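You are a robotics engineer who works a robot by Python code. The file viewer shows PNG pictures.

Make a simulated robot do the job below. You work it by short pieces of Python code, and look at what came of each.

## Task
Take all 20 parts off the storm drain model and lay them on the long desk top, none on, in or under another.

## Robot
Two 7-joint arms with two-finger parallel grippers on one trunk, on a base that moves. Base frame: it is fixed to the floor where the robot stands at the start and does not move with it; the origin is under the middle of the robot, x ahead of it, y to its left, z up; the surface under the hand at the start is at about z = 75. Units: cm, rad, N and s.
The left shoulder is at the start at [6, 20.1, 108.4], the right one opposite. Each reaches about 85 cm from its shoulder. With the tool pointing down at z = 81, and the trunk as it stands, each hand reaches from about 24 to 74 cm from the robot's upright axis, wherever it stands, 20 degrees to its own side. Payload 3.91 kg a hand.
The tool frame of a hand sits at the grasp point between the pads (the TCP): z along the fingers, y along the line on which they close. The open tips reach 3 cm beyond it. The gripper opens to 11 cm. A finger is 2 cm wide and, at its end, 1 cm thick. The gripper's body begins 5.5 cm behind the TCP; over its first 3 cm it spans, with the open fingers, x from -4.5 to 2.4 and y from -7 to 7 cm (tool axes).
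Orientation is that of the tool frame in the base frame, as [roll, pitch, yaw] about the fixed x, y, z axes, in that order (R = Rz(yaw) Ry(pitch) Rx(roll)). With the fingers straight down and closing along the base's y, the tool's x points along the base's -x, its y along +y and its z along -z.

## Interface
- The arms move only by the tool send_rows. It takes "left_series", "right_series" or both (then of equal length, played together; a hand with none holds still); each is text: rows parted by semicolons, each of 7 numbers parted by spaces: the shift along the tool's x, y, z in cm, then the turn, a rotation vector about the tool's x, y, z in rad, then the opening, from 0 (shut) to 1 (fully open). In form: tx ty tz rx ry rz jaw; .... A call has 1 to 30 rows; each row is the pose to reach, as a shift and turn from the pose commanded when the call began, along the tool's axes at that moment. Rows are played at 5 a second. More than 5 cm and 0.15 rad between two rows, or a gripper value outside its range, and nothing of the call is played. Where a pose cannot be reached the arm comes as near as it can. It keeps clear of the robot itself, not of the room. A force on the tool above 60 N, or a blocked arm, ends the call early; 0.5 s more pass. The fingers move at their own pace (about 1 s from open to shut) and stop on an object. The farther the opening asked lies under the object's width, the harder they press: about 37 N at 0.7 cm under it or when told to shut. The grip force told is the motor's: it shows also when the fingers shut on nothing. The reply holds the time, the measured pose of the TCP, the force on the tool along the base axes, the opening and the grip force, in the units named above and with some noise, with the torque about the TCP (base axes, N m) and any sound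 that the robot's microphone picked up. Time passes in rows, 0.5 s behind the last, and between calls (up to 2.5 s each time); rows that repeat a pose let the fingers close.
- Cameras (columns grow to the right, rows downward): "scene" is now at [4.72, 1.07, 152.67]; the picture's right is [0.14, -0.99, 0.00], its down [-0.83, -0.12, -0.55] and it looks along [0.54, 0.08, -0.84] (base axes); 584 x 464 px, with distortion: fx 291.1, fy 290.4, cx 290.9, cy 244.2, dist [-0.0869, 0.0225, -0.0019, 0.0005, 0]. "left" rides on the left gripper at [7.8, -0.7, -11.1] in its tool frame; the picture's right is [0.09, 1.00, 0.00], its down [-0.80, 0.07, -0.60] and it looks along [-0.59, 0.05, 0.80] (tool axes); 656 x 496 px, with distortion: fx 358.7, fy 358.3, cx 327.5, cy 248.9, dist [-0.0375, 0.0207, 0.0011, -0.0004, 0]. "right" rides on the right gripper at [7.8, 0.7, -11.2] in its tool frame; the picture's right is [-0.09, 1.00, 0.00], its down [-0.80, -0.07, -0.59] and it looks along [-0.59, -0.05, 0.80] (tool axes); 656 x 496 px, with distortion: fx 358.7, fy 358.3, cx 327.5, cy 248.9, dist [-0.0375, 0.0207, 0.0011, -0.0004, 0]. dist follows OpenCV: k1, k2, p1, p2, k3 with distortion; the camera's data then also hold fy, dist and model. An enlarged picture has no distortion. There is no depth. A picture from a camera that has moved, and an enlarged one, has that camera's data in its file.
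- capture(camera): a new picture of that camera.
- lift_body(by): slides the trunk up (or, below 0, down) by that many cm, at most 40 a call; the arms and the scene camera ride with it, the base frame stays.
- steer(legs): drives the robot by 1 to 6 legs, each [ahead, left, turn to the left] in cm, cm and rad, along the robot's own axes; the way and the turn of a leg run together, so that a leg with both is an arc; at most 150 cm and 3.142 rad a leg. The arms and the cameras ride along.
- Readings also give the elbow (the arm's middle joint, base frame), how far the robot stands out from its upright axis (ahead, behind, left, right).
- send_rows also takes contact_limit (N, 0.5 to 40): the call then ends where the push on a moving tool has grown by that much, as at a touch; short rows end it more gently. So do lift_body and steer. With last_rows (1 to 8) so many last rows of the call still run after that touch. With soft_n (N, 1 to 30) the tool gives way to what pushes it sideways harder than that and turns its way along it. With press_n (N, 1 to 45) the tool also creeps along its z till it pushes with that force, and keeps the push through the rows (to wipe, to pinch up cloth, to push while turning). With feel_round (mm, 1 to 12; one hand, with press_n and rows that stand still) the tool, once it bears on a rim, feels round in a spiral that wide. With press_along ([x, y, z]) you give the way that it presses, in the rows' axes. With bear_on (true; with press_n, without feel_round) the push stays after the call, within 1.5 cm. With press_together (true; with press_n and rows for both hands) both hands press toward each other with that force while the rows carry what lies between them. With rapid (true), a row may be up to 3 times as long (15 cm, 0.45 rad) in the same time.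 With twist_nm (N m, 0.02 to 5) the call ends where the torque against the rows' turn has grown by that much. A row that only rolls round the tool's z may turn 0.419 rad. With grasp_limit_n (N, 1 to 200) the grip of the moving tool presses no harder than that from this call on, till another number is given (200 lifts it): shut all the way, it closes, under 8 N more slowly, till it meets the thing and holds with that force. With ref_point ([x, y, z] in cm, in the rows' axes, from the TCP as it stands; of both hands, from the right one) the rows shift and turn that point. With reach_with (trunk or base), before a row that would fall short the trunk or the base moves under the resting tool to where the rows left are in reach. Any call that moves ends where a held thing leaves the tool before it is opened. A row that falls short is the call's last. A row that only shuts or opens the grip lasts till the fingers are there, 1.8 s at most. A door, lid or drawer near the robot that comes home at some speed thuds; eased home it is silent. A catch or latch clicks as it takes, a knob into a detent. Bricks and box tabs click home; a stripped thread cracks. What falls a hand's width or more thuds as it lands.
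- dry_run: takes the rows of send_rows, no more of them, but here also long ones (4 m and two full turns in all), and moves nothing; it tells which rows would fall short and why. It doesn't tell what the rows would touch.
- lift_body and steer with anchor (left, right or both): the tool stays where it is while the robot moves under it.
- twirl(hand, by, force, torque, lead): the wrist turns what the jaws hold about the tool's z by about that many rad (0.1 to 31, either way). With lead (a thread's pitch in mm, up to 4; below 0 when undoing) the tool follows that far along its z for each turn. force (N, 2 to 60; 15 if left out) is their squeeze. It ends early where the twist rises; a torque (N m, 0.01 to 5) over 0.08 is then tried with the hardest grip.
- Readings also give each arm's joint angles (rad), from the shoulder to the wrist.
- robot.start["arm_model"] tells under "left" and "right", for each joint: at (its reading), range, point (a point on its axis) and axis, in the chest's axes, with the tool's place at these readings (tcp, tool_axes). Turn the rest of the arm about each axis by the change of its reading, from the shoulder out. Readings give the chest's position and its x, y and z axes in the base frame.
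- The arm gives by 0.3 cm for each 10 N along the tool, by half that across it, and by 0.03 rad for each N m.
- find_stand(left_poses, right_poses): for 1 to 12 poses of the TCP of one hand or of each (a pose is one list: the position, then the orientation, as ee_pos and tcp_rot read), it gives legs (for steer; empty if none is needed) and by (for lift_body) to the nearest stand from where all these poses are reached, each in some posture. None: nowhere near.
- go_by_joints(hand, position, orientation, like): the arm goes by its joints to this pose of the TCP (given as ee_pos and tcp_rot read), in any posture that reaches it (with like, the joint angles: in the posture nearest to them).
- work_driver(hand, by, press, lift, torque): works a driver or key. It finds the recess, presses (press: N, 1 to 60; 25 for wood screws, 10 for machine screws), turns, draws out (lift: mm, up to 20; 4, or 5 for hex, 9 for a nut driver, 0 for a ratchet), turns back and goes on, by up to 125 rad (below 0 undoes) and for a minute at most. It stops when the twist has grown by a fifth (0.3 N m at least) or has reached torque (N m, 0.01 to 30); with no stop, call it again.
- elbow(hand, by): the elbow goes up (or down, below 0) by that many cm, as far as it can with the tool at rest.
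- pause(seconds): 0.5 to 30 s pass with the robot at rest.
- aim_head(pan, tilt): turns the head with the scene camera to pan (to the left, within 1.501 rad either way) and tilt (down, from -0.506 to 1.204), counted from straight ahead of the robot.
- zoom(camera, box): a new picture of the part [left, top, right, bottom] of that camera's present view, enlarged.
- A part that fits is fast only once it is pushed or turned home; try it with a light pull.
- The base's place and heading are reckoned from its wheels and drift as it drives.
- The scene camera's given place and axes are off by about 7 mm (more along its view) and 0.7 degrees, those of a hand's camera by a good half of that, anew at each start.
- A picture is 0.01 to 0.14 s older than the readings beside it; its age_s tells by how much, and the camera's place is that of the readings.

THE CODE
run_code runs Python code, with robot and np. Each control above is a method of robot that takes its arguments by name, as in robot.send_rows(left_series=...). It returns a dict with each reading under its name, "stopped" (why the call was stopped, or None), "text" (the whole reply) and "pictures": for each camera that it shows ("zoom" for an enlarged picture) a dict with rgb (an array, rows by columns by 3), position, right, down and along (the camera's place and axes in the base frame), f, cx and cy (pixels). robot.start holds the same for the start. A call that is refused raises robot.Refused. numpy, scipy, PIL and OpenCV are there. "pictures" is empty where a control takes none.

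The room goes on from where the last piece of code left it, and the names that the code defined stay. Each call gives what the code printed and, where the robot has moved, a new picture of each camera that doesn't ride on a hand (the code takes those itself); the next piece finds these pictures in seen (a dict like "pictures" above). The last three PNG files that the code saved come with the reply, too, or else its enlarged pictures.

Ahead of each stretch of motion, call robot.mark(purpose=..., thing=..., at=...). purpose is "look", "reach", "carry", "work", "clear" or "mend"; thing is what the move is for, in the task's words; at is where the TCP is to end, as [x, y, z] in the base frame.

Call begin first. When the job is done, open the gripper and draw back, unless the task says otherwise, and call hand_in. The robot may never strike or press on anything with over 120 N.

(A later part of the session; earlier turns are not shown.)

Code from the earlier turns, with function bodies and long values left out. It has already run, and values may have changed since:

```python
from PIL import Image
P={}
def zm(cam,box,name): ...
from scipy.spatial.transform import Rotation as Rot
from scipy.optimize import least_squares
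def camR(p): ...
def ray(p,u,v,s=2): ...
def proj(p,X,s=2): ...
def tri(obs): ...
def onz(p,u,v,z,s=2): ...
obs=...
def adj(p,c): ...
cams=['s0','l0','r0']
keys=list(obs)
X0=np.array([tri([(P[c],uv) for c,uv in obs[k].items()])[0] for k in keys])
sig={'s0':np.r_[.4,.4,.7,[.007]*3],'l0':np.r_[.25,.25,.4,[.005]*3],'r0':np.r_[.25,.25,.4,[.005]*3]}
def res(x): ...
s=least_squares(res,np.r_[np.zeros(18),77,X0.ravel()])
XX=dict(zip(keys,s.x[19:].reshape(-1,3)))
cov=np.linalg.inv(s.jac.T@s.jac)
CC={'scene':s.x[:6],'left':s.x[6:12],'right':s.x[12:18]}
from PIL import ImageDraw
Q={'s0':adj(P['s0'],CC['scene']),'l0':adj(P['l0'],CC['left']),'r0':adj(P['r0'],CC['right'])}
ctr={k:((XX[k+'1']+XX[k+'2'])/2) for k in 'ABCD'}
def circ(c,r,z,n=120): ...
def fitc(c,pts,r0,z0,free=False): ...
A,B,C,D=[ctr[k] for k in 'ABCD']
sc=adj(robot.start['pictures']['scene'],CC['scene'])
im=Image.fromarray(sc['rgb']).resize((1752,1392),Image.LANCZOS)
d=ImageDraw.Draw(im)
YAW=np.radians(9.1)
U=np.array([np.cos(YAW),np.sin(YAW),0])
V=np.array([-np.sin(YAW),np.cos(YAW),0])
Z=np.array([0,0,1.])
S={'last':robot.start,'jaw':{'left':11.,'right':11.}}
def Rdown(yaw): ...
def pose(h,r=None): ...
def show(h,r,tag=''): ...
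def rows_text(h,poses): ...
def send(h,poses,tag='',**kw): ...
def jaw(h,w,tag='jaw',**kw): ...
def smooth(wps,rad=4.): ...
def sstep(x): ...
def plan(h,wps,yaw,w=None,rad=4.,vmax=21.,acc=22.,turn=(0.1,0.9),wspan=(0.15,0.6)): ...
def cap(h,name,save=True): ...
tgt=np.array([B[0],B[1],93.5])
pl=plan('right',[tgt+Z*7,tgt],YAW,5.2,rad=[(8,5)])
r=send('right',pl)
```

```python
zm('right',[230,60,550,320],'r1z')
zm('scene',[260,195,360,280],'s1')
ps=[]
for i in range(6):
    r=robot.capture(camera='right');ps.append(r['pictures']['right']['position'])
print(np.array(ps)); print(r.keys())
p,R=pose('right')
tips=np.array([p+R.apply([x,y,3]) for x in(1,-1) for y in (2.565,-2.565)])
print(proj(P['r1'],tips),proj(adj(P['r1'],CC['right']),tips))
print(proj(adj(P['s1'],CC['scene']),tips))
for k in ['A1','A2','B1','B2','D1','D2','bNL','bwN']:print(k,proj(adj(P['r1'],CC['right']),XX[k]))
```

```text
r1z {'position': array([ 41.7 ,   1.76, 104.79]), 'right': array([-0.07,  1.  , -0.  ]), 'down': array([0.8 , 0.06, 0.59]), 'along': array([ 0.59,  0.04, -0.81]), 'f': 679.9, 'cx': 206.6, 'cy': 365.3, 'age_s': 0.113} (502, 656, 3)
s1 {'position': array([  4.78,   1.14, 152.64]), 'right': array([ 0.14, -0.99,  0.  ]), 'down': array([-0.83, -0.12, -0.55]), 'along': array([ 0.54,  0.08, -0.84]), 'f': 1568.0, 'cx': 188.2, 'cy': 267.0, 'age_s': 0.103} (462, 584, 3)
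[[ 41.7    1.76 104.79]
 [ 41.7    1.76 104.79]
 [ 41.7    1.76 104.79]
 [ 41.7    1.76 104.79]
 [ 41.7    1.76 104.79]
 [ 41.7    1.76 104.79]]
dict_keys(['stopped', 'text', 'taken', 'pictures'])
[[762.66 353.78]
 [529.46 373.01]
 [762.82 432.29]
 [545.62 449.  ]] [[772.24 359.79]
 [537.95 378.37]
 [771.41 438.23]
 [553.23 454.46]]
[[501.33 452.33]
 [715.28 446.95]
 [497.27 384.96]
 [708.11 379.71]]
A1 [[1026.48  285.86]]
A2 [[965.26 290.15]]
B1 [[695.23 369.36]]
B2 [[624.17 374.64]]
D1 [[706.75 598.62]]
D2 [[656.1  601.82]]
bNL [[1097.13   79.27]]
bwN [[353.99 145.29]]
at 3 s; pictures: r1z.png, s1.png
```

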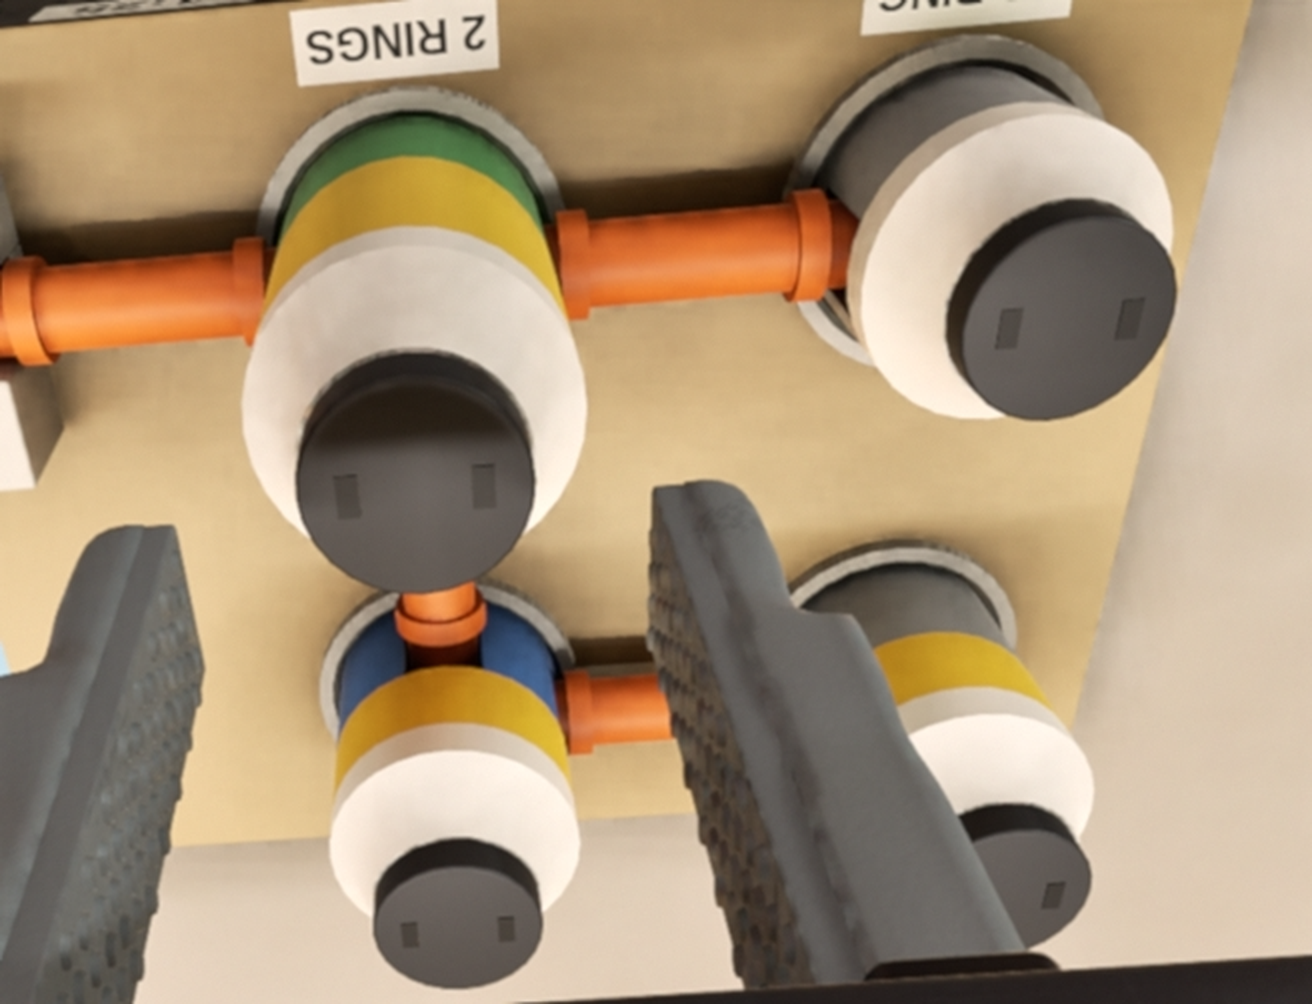

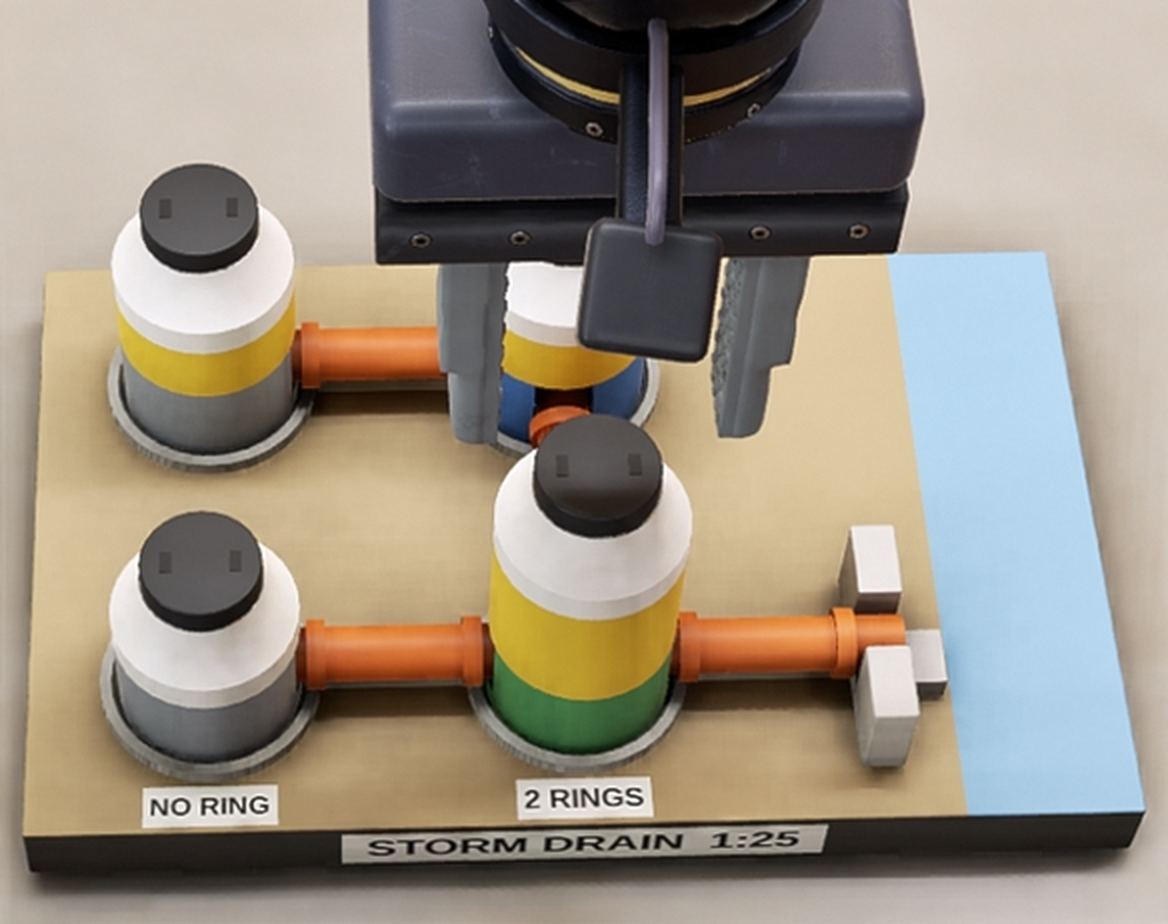

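```python
more={'r1z':{'A1':(1130,318),'A2':(1008,328),'B1':(484,486),'B2':(346,496),'D1':(506,928),'D2':(409,934),'C1':(1053,895),'bm1':(499,68),'bm2':(298,86),'bl2':(861,35),'bl1':(1070,15)},
'r1':{'bNL':(1100,74),'bwN':(346,142),'bNR':(215,155),'bl3':(891,97),'bl4':(1002,88),'bm3':(590,124),'bm4':(700,113)},
's1':{'A1':(165,563),'A2':(236,561),'B1':(562,466),'B2':(635,464),'C1':(165,208),'C2':(232,207),'bFL':(46,272),'bFR':(1045,252),'bNL':(23,835),'bNR':(1144,811),'bwN':(968,815),'bwF':(888,255)}}
for c,o in more.items():
    for k,uv in o.items(): obs.setdefault(k,{})[c]=uv
camof={'s0':'scene','s1':'scene','l0':'left','r0':'right','r1':'right','r1z':'right'}
grp={'s0':'s0','s1':'s1','l0':'l0','r0':'r0','r1':'r1','r1z':'r1'}
pr1=pose('right')
tipobs=[('r1z',pr1,5.13,1,1,(653,488)),('r1z',pr1,5.13,-1,1,(648,640)),('r1z',pr1,5.13,1,-1,(174,526)),('r1z',pr1,5.13,-1,-1,(205,670)),('s1',pr1,5.13,1,1,(497,444)),('s1',pr1,5.13,1,-1,(718,438))]
def bundle():
    global XX,CC,ctr,Q
    keys=list(obs);gs=sorted(set(grp.values()));cn=['scene','left','right']
    sg={'scene':np.r_[.4,.4,.7,[.007]*3],'left':np.r_[.25,.25,.4,[.005]*3],'right':np.r_[.25,.25,.4,[.005]*3]}
    n0=22+6*len(gs)
    def un(x):
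        C={c:x[6*i:6*i+6] for i,c in enumerate(cn)};G={g:x[22+6*i:28+6*i] for i,g in enumerate(gs)};return C,G,x[n0:].reshape(-1,3)
    def res(x):
        C,G,X=un(x);r=[C[c]/sg[c] for c in cn]+[G[g]/np.r_[[.06]*3,[.0012]*3] for g in gs]
        r.append([(x[19]-3)/.3,(x[20]-1)/.1,x[21]/.1])
        Qc={c:adj(P[c],C[camof[c]]) for c in camof};Qq={c:adj(Qc[c],G[grp[c]]) for c in camof}
        for k,Xk in zip(keys,X):
            for c,uv in obs[k].items(): r.append((proj(Qq[c],Xk)[0]-uv)/1.5)
            if k[0]=='b': r.append([(Xk[2]-x[18])/.03])
        for c,(p,R),w,sx,sy,uv in tipobs:
            r.append((proj(Qc[c],p+R.apply([sx*x[20],sy*(w/2+x[21]),x[19]]))[0]-uv)/4)
        return np.concatenate(r)
    X0=np.array([XX.get(k,np.array([48,-13,77.5])) for k in keys])
    s=least_squares(res,np.r_[np.zeros(18),77.5,3,1,0,np.zeros(6*len(gs)),X0.ravel()])
    CC,G,X=un(s.x);XX=dict(zip(keys,X));cov=np.linalg.inv(s.jac.T@s.jac)
    print(s.cost,s.x[:18].reshape(3,6)*[1,1,1,57,57,57],s.x[18:22],np.sqrt(np.diag(cov))[18:22], 'sd tip+board',np.sqrt(cov[18,18]+cov[19,19]+2*cov[18,19]))
    ctr={k:((XX[k+'1']+XX[k+'2'])/2) for k in 'ABCD'};print(ctr)
    print([np.linalg.norm((ctr[a]-ctr[b])[:2]) for a,b in('AB','AC','CD','BD')],np.linalg.norm(XX['bNL']-XX['bNR']))
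    Q={c:adj(adj(P[c],CC[camof[c]]),G[grp[c]]) for c in camof}
    print(s.fun[-2*len(tipobs):])
bundle()
print(tri([(Q['s0'],(52,869)),(Q['r0'],(1169,24))]))
```

```text
18.503544962318674 [[-0.48 -0.28  1.31  0.09 -0.14 -0.35]
 [-0.24 -0.11 -0.27  0.06 -0.04  0.07]
 [-0.28 -0.17  0.25 -0.25 -0.34  0.05]] [77.89  2.65  0.99  0.1 ] [0.26 0.21 0.03 0.04] sd tip+board 0.25669507360501276
{'A': array([48.1 , 12.02, 84.14]), 'B': array([49.64,  2.16, 88.18]), 'C': array([57.97, 13.58, 86.14]), 'D': array([59.53,  3.71, 86.13])}
[np.float64(9.981211655055677), np.float64(9.992910985254372), np.float64(9.996787765576393), np.float64(10.012269496338938)] 29.703030916864183
[-0.55 -0.11 -0.05 -0.4   0.18 -0.13  0.14  0.36 -0.53 -0.2   0.35 -0.08]
(array([42.94, 16.22, 75.7 ]), [np.float64(0.014730389157506551), np.float64(0.014730389157499585)])
at 3 s; pictures: none, as the robot has not moved
```

```python
A,B,C,D=[ctr[k] for k in 'ABCD']
def at(c,z): return np.array([c[0],c[1],z])
send('right',plan('right',[at(B,90.28)],YAW,acc=12))
r=jaw('right',0,grasp_limit_n=14)
zm('right',[230,100,430,260],'r2z')
zm('scene',[285,215,340,270],'s2')
```

```text
t 4.9 pos [49.62  2.19 90.39] rot [-0.08 -0.18  9.03] F [0.0, -0.8, -0.6] w 5.13 gf 0.1 stop None []
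jaw t 7.3 pos [49.59  2.21 90.36] rot [ 0.23 -0.33  8.97] F [0.8, 0.0, 0.2] w 3.04 gf 10.8 stop None []
r2z {'position': array([ 41.74,   1.61, 101.52]), 'right': array([-0.07,  1.  ,  0.  ]), 'down': array([0.8 , 0.05, 0.6 ]), 'along': array([ 0.6 ,  0.04, -0.8 ]), 'f': 1113.0, 'cx': 319.8, 'cy': 467.1, 'age_s': 0.112} (502, 656, 3)
s2 {'position': array([  4.79,   1.14, 152.64]), 'right': array([ 0.14, -0.99,  0.  ]), 'down': array([-0.83, -0.12, -0.55]), 'along': array([ 0.54,  0.08, -0.84]), 'f': 2431.8, 'cx': 111.0, 'cy': 245.2, 'age_s': 0.102} (462, 584, 3)
at 7 s; pictures: scene, r2z.png, s2.png
```

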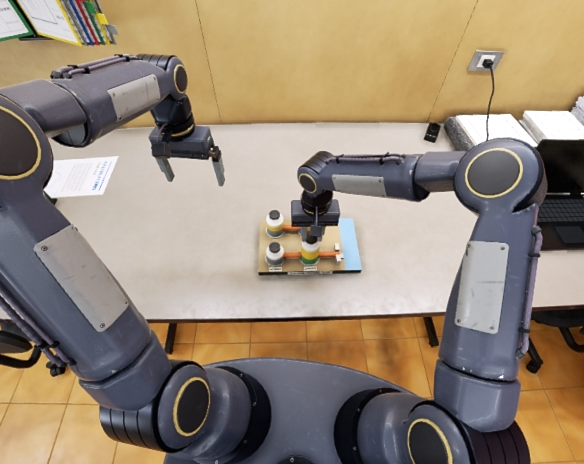

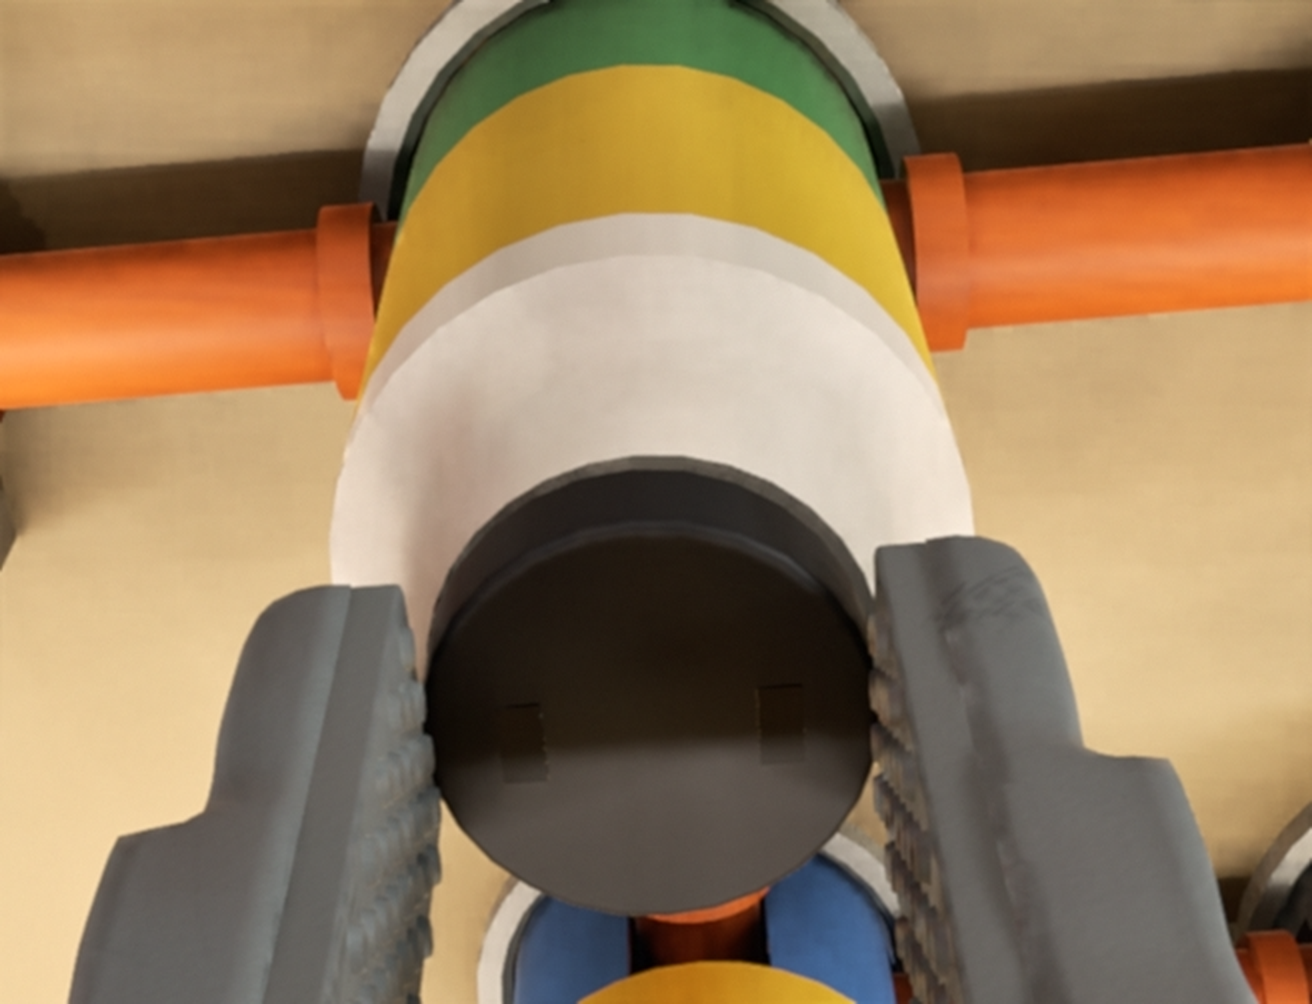

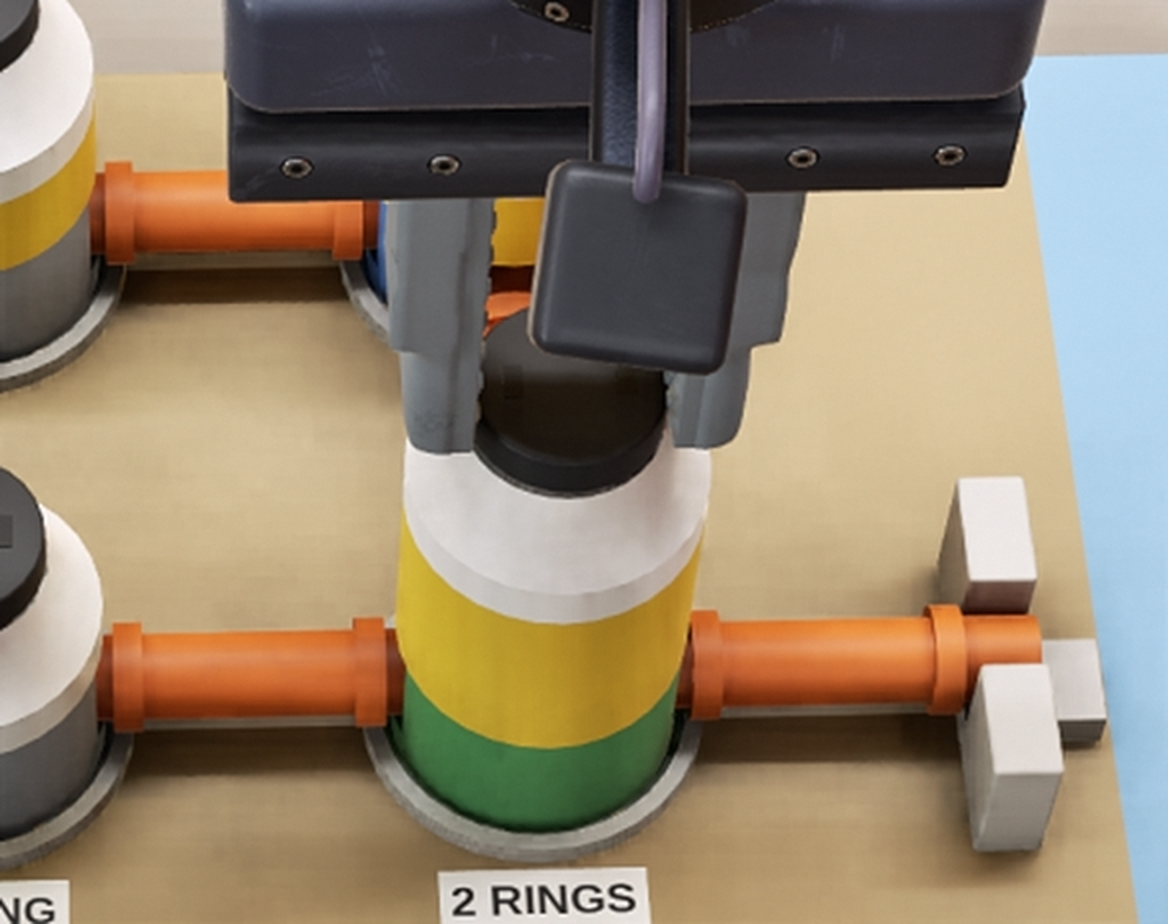

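```python
def spot(u,v): return at(A,0)+u*U+v*V
spots={'lidB':spot(-9.5,-47),'lidD':spot(-2.5,-47),'coneB':spot(4.5,-47),
'coneD':spot(11.5,-39),'ringB2':spot(4.5,-39),'ringD':spot(-2.5,-39),'ringB1':spot(-9.5,-39)}
def mark(pur,thing,p): robot.mark(purpose=pur,thing=thing,at=[round(float(a),2) for a in p])
mark('carry','lid of the 2-ring manhole',at(spots['lidB'],79))
send('right',plan('right',[at(B,93.8)],YAW,acc=12))
zm('right',[230,100,430,260],'r2z')
zm('scene',[285,215,340,270],'s2')
zm('left',[0,0,160,125],'l2')
```

```text
t 9.4 pos [49.86  2.23 93.85] rot [0.02 0.12 9.14] F [-0.3, 0.1, 1.4] w 3.04 gf 11.2 stop None []
r2z {'position': array([ 41.85,   1.78, 105.17]), 'right': array([-0.07,  1.  ,  0.  ]), 'down': array([0.8 , 0.06, 0.59]), 'along': array([ 0.59,  0.04, -0.81]), 'f': 1113.0, 'cx': 319.8, 'cy': 467.1, 'age_s': 0.106} (502, 656, 3)
s2 {'position': array([  4.79,   1.14, 152.7 ]), 'right': array([ 0.14, -0.99,  0.  ]), 'down': array([-0.83, -0.12, -0.55]), 'along': array([ 0.54,  0.08, -0.84]), 'f': 2431.8, 'cx': 111.0, 'cy': 245.2, 'age_s': 0.13} (462, 584, 3)
l2 {'position': array([ 42.73,  28.8 , 118.81]), 'right': array([-0.09,  1.  , -0.  ]), 'down': array([0.8 , 0.07, 0.59]), 'along': array([ 0.59,  0.05, -0.8 ]), 'f': 1399.6, 'cx': 1307.7, 'cy': 991.2, 'age_s': 0.113} (502, 656, 3)
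at 9 s; pictures: scene, r2z.png, s2.png, l2.png
```

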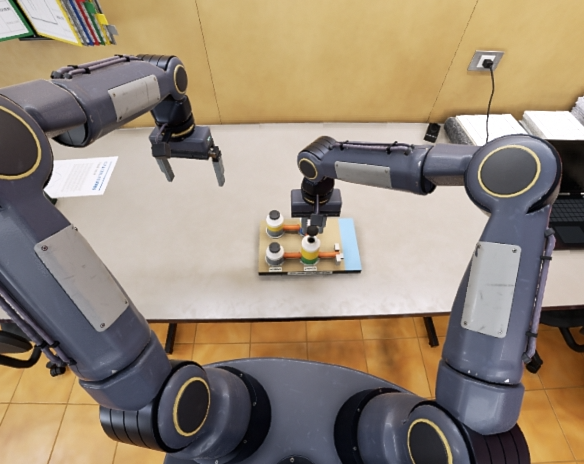

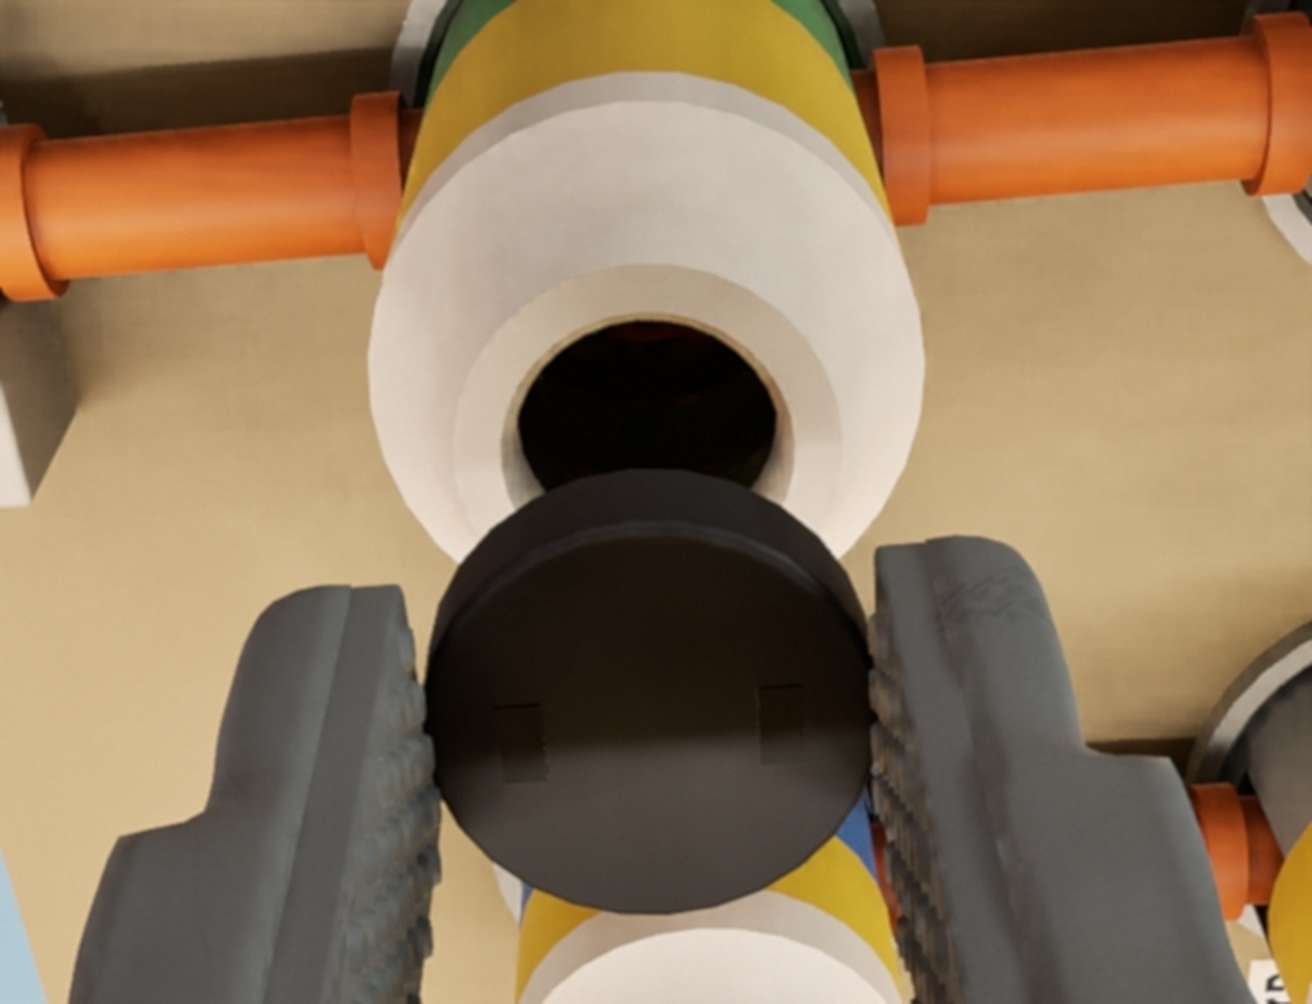

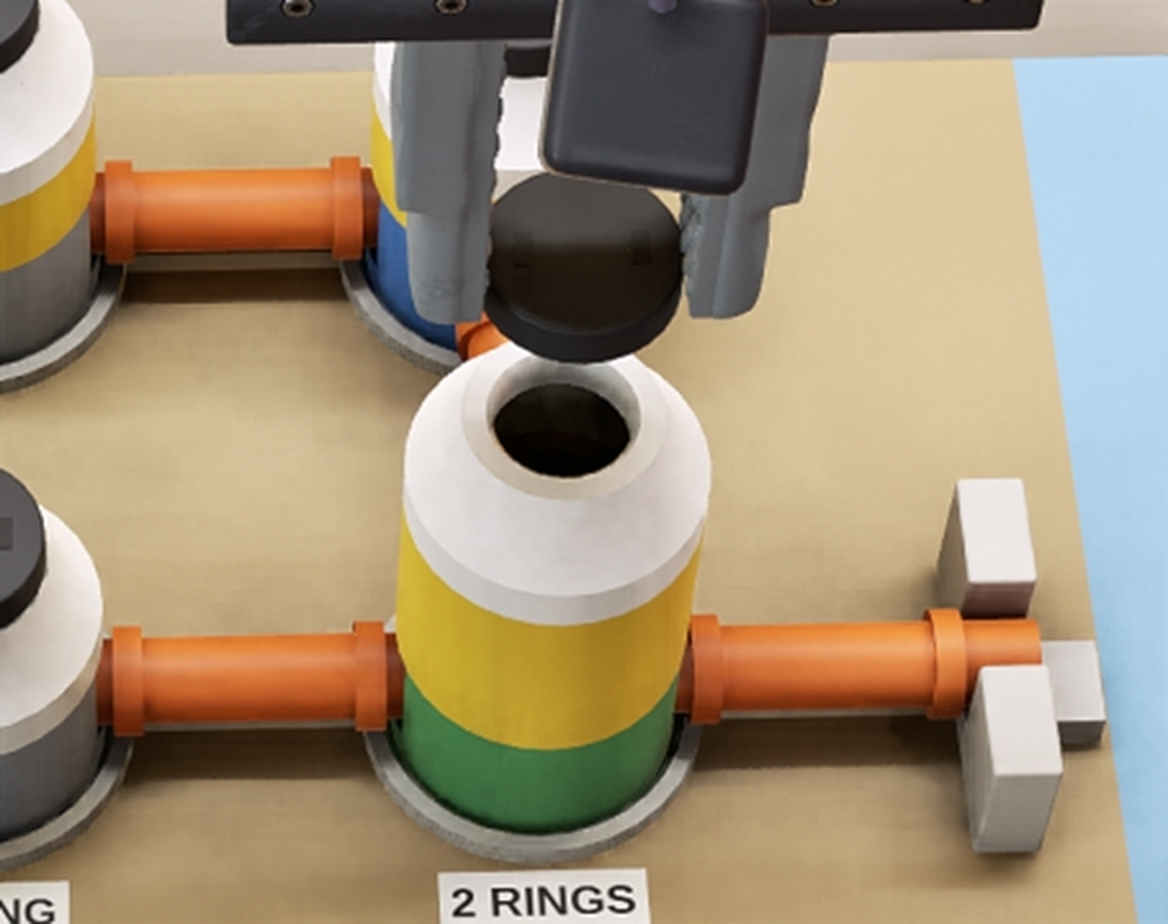

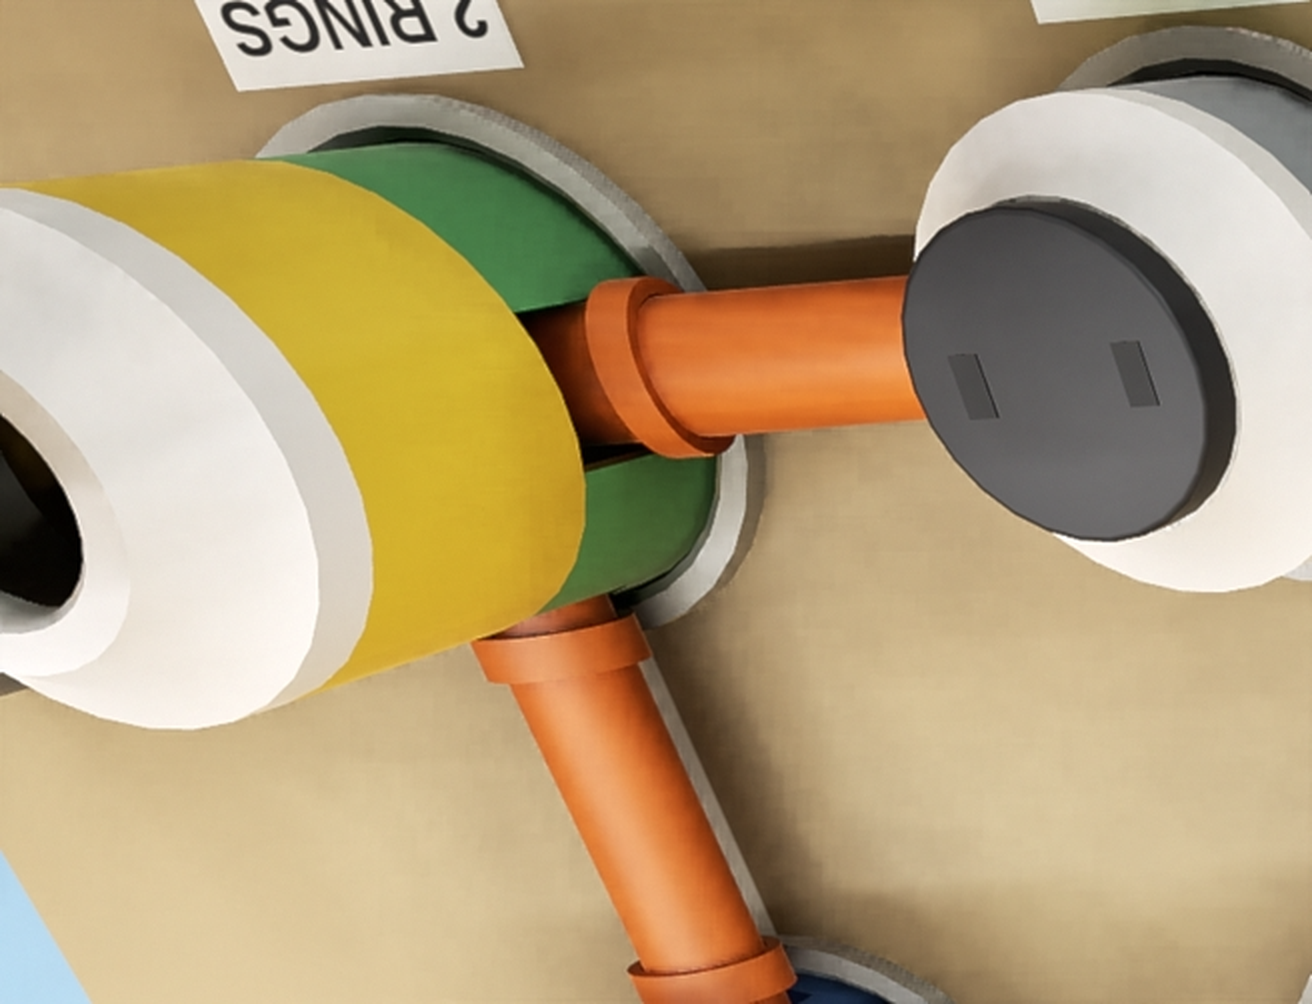

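```python
def meas(h,r=None):
    r=r or S['last'];return np.array(r[h+'_ee_pos'],float),Rot.from_euler('xyz',r[h+'_tcp_rot'])
def blend(a,b,k): return a[0]+k*(b[0]-a[0]),Rot.from_rotvec(k*(b[1]*a[1].inv()).as_rotvec())*a[1]
S['cmd']={'right':blend((at(B,93.8),Rdown(YAW)),meas('right'),.5),'left':blend(meas('left',robot.start),meas('left'),.5)}
def pose(h,r=None): return meas(h,r) if r else S['cmd'][h]
def send(h,poses,tag='',**kw):
    r=robot.send_rows(**{h+'_series':rows_text(h,poses)},**kw);S['last']=r;S['jaw'][h]=poses[-1][2]
    S['cmd'][h]=blend(poses[-1][:2],meas(h,r),.4)
    if r['stopped']: S['cmd'][h]=(meas(h,r)[0],blend(poses[-1][:2],meas(h,r),.7)[1])
    show(h,r,tag);return r
def touch(h,z,yaw,lim=2.5,step=.3):
    p,R=pose(h);n=int(np.ceil((p[2]-z)/step))
    return send(h,[(at(p,p[2]+(z-p[2])*i/n),R,0) for i in range(1,n+1)],'touch',contact_limit=lim)
s=spots['lidB']
pl=plan('right',[at(s,92),at(s,80.4)],YAW,rad=[(22,10)])
print(robot.dry_run(right_series=rows_text('right',pl))['text'])
r=send('right',pl,'carry')
if not r['stopped']:
    r=touch('right',77.8,YAW);print(r['text'])
zm('right',[200,80,460,280],'r2z')
```

```text
every row is in reach
carry t 13.7 pos [ 46.06 -35.99  80.63] rot [0.13 0.24 9.2 ] F [1.0, 0.1, -0.6] w 3.04 gf 11.0 stop None []
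touch t 15.4 pos [ 46.16 -35.95  79.15] rot [0.13 0.24 9.14] F [0.2, -0.6, 0.0] w 3.04 gf 11.0 stop stopped in row 6 (right hand): the force on the tool changed by as much as was asked; the commanded pose now lies on the row's line, as far along as the tool got []
clock: 15.4
left_ee_pos: [50.45, 29.42, 107.66]
left_tcp_rot: [3.141, -0.001, 3.141]
left_contact_force: [0.2, -0.2, 0.5]
left_ft_torque: [0.0, 0.03, 0.0]
left_grip_width: 11.02
left_grasp_force: 0.0
left_joint angles: [0.026, 0.435, -0.023, 1.417, -0.354, 1.29, 0.052]
left_elbow: [20.14, 31.12, 136.9]
right_ee_pos: [46.16, -35.95, 79.15]
right_tcp_rot: [3.139, -0.004, -2.982]
right_contact_force: [0.2, -0.6, 0.0]
right_ft_torque: [-0.01, 0.02, 0.0]
right_grip_width: 3.04
right_grasp_force: 11.0
right_joint angles: [0.651, 0.873, 0.335, 1.663, -0.956, 0.719, 0.161]
right_elbow: [26.7, -42.54, 123.39]
right joints allow a turn about the tool's z of: [4.363, -3.316]
trunk travel left (down, up): [-52.7, 6.3]
robot x, y, heading: [0.05, -0.15, 0.002]
stands out: [54.9, 28.7, 37.1, 49.8]
chest position: [0.26, -0.01, 108.19]
chest axes: [[1.0, 0.0, -0.0021], [0.0, 1.0, 0.0003], [0.0021, -0.0003, 1.0]]
head pan, tilt: [0.138, 0.986]
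stopped in row 6 (right hand): the force on the tool changed by as much as was asked; the commanded pose now lies on the row's line, as far along as the tool got
r2z {'position': array([ 38.37, -36.43,  90.42]), 'right': array([-0.07,  1.  ,  0.  ]), 'down': array([0.8 , 0.06, 0.59]), 'along': array([ 0.59,  0.04, -0.81]), 'f': 888.0, 'cx': 321.3, 'cy': 424.1, 'age_s': 0.1} (502, 656, 3)
at 15 s; pictures: scene, r2z.png
```

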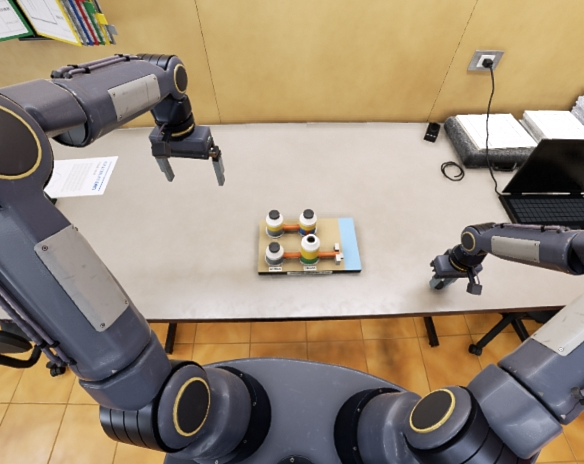

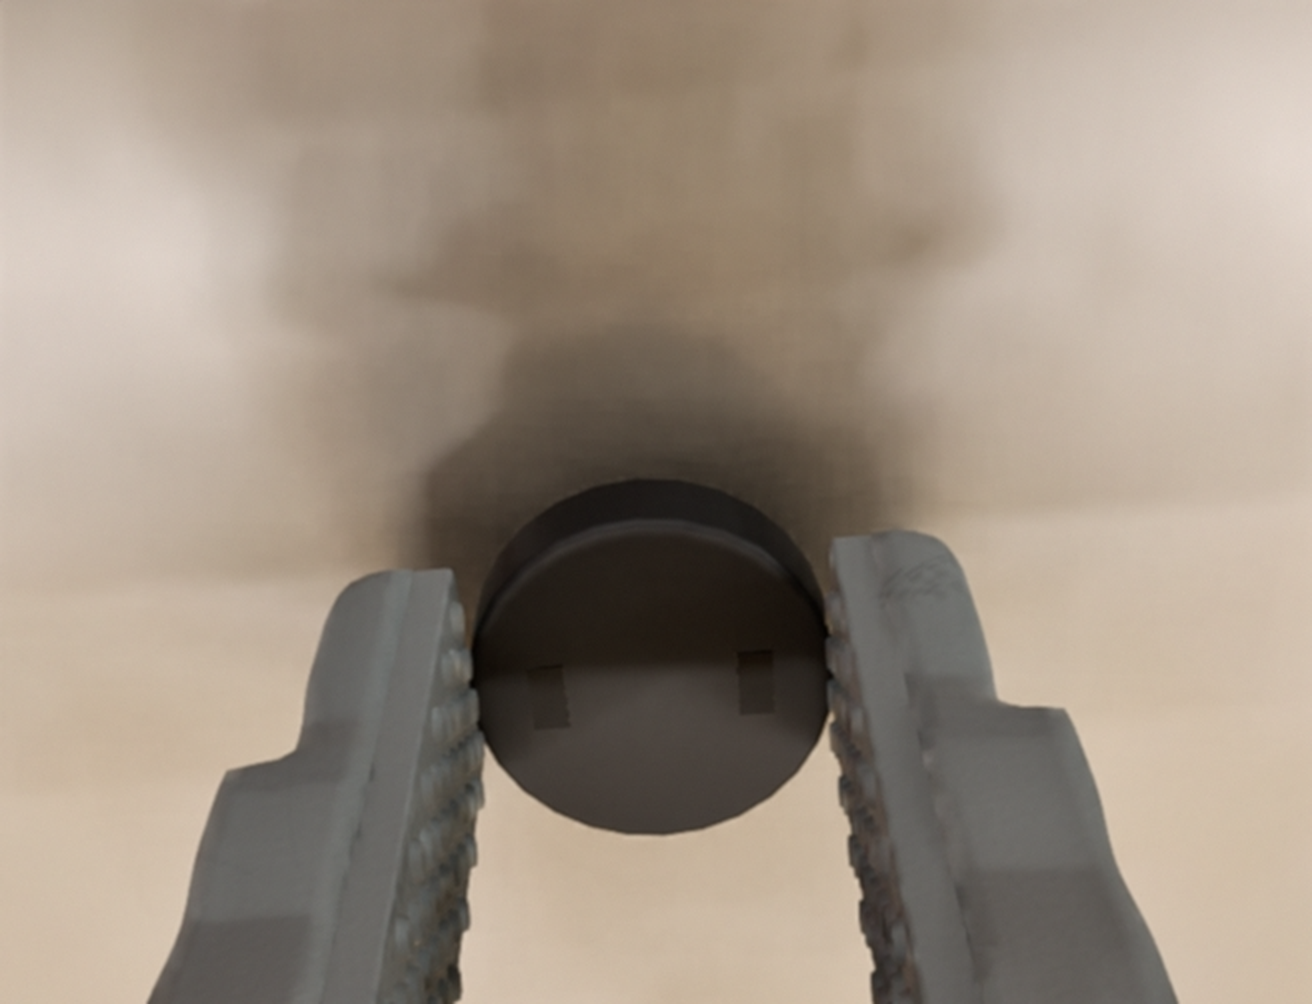

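```python
def arc(h,tgt,ztop,yaw,w=None,up=1.5,down=1.5,far=(.3,.3),**kw):
    p,_=pose(h);L=np.linalg.norm((tgt-p)[:2])
    return plan(h,[at(p,ztop),at(tgt,ztop),tgt],yaw,w,rad=[(max(.3,ztop-p[2]-up),L*far[0]),(L*far[1],max(.3,ztop-tgt[2]-down))],**kw)
def ok(r):
    assert not r['stopped'],r['stopped'];return r
def release(h,thing,w):
    mark('clear',thing,pose(h)[0]);ok(jaw(h,w,'open'))
def reach(h,thing,tgt,ztop,yaw,w,**kw):
    mark('reach',thing,tgt);kw.setdefault('far',(.6,.25));kw.setdefault('down',2.);kw.setdefault('up',2.)
    pl=arc(h,tgt,ztop,yaw,w,turn=(.15,.8),wspan=(.25,.6),**kw)
    d=robot.dry_run(**{h+'_series':rows_text(h,pl)})['text'];assert 'every row is in reach' in d,d
    return ok(send(h,pl,'reach'))
def grip(h,lo,hi,n=14):
    r=ok(jaw(h,0,'grip',grasp_limit_n=n));S['zg']=(pose(h)[0][2]+meas(h)[0][2])/2
    assert lo<r[h+'_grip_width']<hi,r[h+'_grip_width']
release('right','lid of the 2-ring manhole',4.8)
reach('right','lid of the blue manhole',at(D,88.3),93.5,YAW,4.8)
grip('right',2.85,3.2)
zm('right',[200,80,460,280],'r2z')
zm('scene',[250,170,480,330],'s2')
```

```text
open t 16.2 pos [ 46.17 -36.03  79.25] rot [ 0.06 -0.28  9.09] F [-0.3, 0.2, -0.1] w 4.83 gf 0.0 stop None []
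reach t 20.7 pos [59.44  3.86 88.28] rot [ 0.05 -0.17  9.09] F [0.4, -0.2, 0.6] w 4.83 gf 0.0 stop None []
grip t 22.8 pos [59.47  3.74 88.45] rot [-0.21 -0.02  9.09] F [-0.3, -0.4, 0.7] w 3.04 gf 11.1 stop None []
r2z {'position': array([51.61,  3.28, 99.49]), 'right': array([-0.07,  1.  , -0.  ]), 'down': array([0.8 , 0.06, 0.6 ]), 'along': array([ 0.59,  0.04, -0.8 ]), 'f': 888.0, 'cx': 321.3, 'cy': 424.1, 'age_s': 0.103} (502, 656, 3)
s2 {'position': array([  4.82,   1.16, 152.48]), 'right': array([ 0.14, -0.99,  0.  ]), 'down': array([-0.83, -0.12, -0.55]), 'along': array([ 0.54,  0.08, -0.84]), 'f': 712.5, 'cx': 101.1, 'cy': 215.0, 'age_s': 0.126} (462, 584, 3)
at 23 s; pictures: scene, r2z.png, s2.png
```

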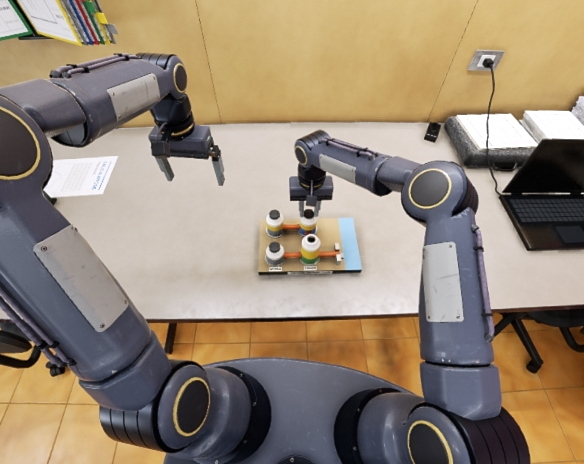

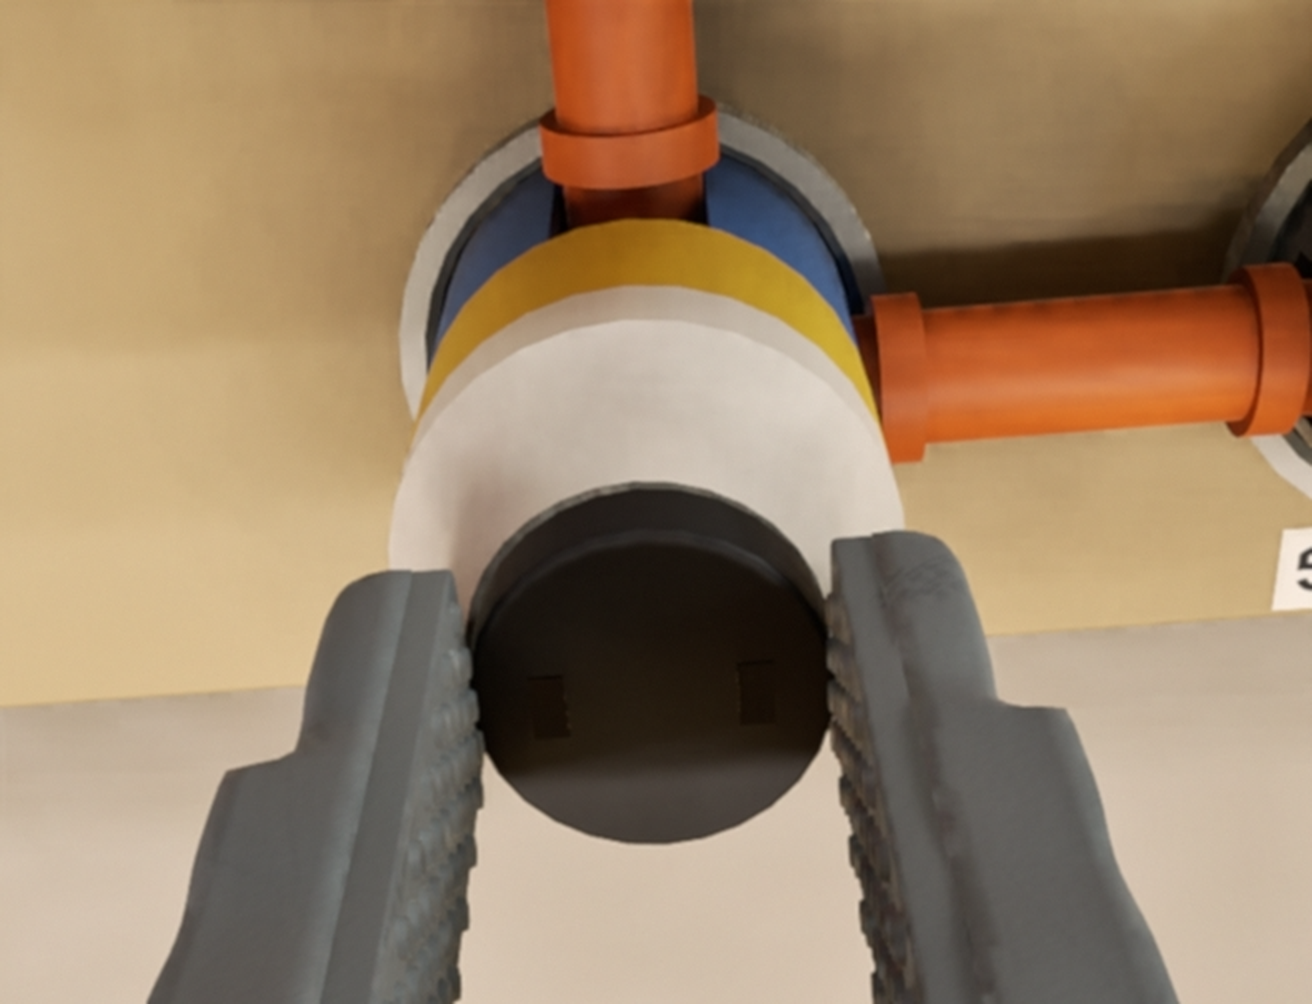

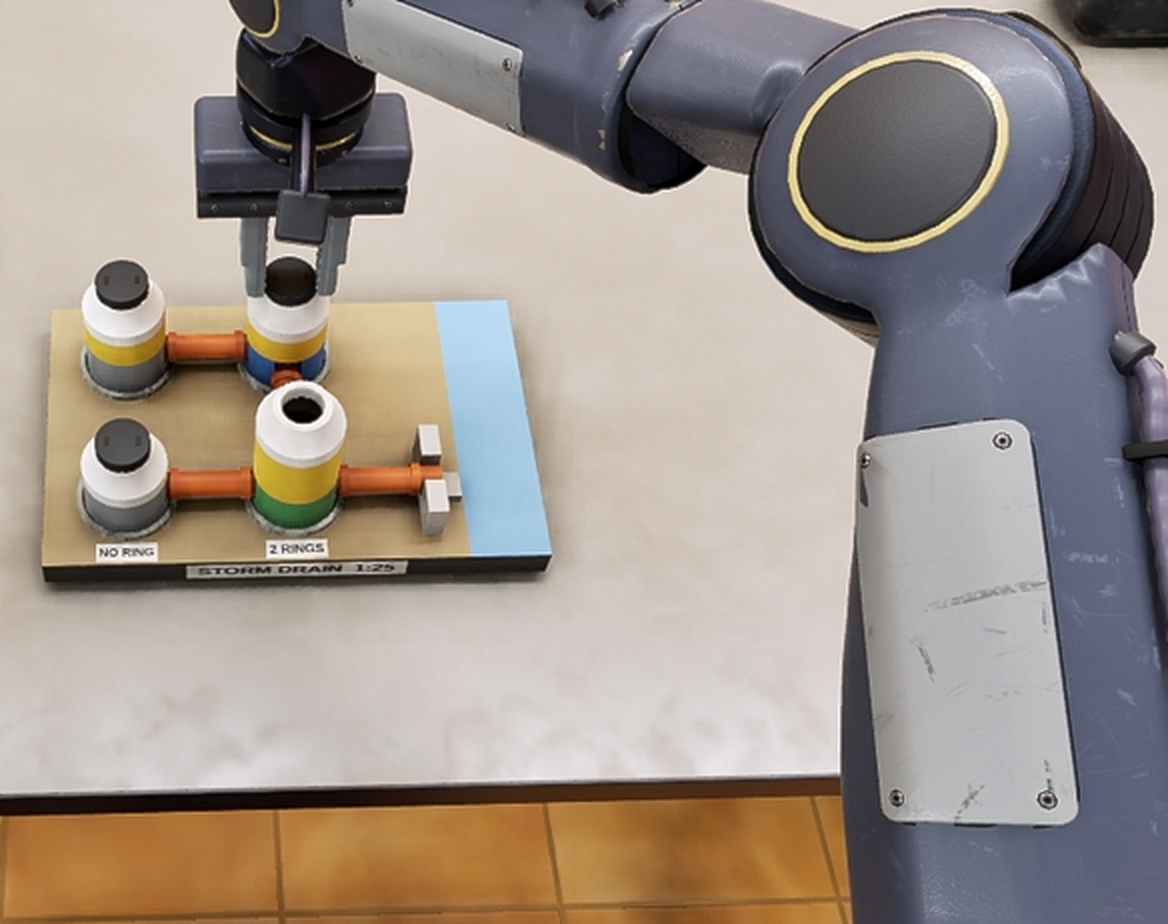

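```python
def carry(h,thing,s,z,ztop,yaw,feel=0,**kw):
    mark('carry',thing,at(s,z));kw.setdefault('far',(.3,.55));kw.setdefault('down',2.);kw.setdefault('up',2.)
    pl=arc(h,at(s,z+feel),ztop,yaw,0,turn=(.25,.85),**kw)
    if not feel:
        a,b=pl[-2],pl[-1];pl.insert(-1,(b[0]+.3*(a[0]-b[0]),b[1],0))
    d=robot.dry_run(**{h+'_series':rows_text(h,pl)})['text'];assert 'every row is in reach' in d,d
    w0=S['last'][h+'_grip_width'];r=ok(send(h,pl,'carry'));assert abs(r[h+'_grip_width']-w0)<.2
    if feel:
        r=touch(h,z-1.,yaw);assert r['stopped']
    return r
def sheet(items,name='sheet'):
    ims=[Image.fromarray(p['rgb']).resize((656,502)) for p in items];n=len(ims);c=min(n,2);rr=(n+c-1)//c
    o=Image.new('RGB',(656*c,502*rr))
    for i,im in enumerate(ims):o.paste(im,(656*(i%c),502*(i//c)))
    o.save(name+'.png')
def hz(h,box=[170,50,490,295]): return robot.zoom(camera=h,box=box)['pictures']['zoom']
carry('right','lid of the blue manhole',spots['lidD'],79.12,93,YAW)
p1=hz('right')
release('right','lid of the blue manhole',4.8)
p2=hz('right',[100,0,556,345])
reach('right','cone of the 2-ring manhole',at(B,87.82),94.5,YAW,6.6,down=3)
grip('right',4.7,5.1)
sheet([p1,p2,hz('right'),hz('scene',[285,215,340,270])])
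```

```text
carry t 27.5 pos [ 53.11 -34.85  79.19] rot [-0.02 -0.12  9.2 ] F [0.3, -0.5, 0.1] w 3.04 gf 10.7 stop None []
open t 28.3 pos [ 53.13 -34.86  79.21] rot [-0.03 -0.    9.2 ] F [-0.4, 0.4, -0.2] w 4.85 gf 0.1 stop None []
reach t 32.7 pos [49.65  2.36 87.76] rot [-0.13 -0.18  9.09] F [-0.5, -0.3, -0.3] w 6.52 gf 0.1 stop None []
grip t 35.4 pos [49.57  2.2  87.93] rot [-0.27  0.04  8.97] F [0.0, -0.8, 0.6] w 4.91 gf 11.2 stop None []
at 35 s; pictures: scene, sheet.png
```

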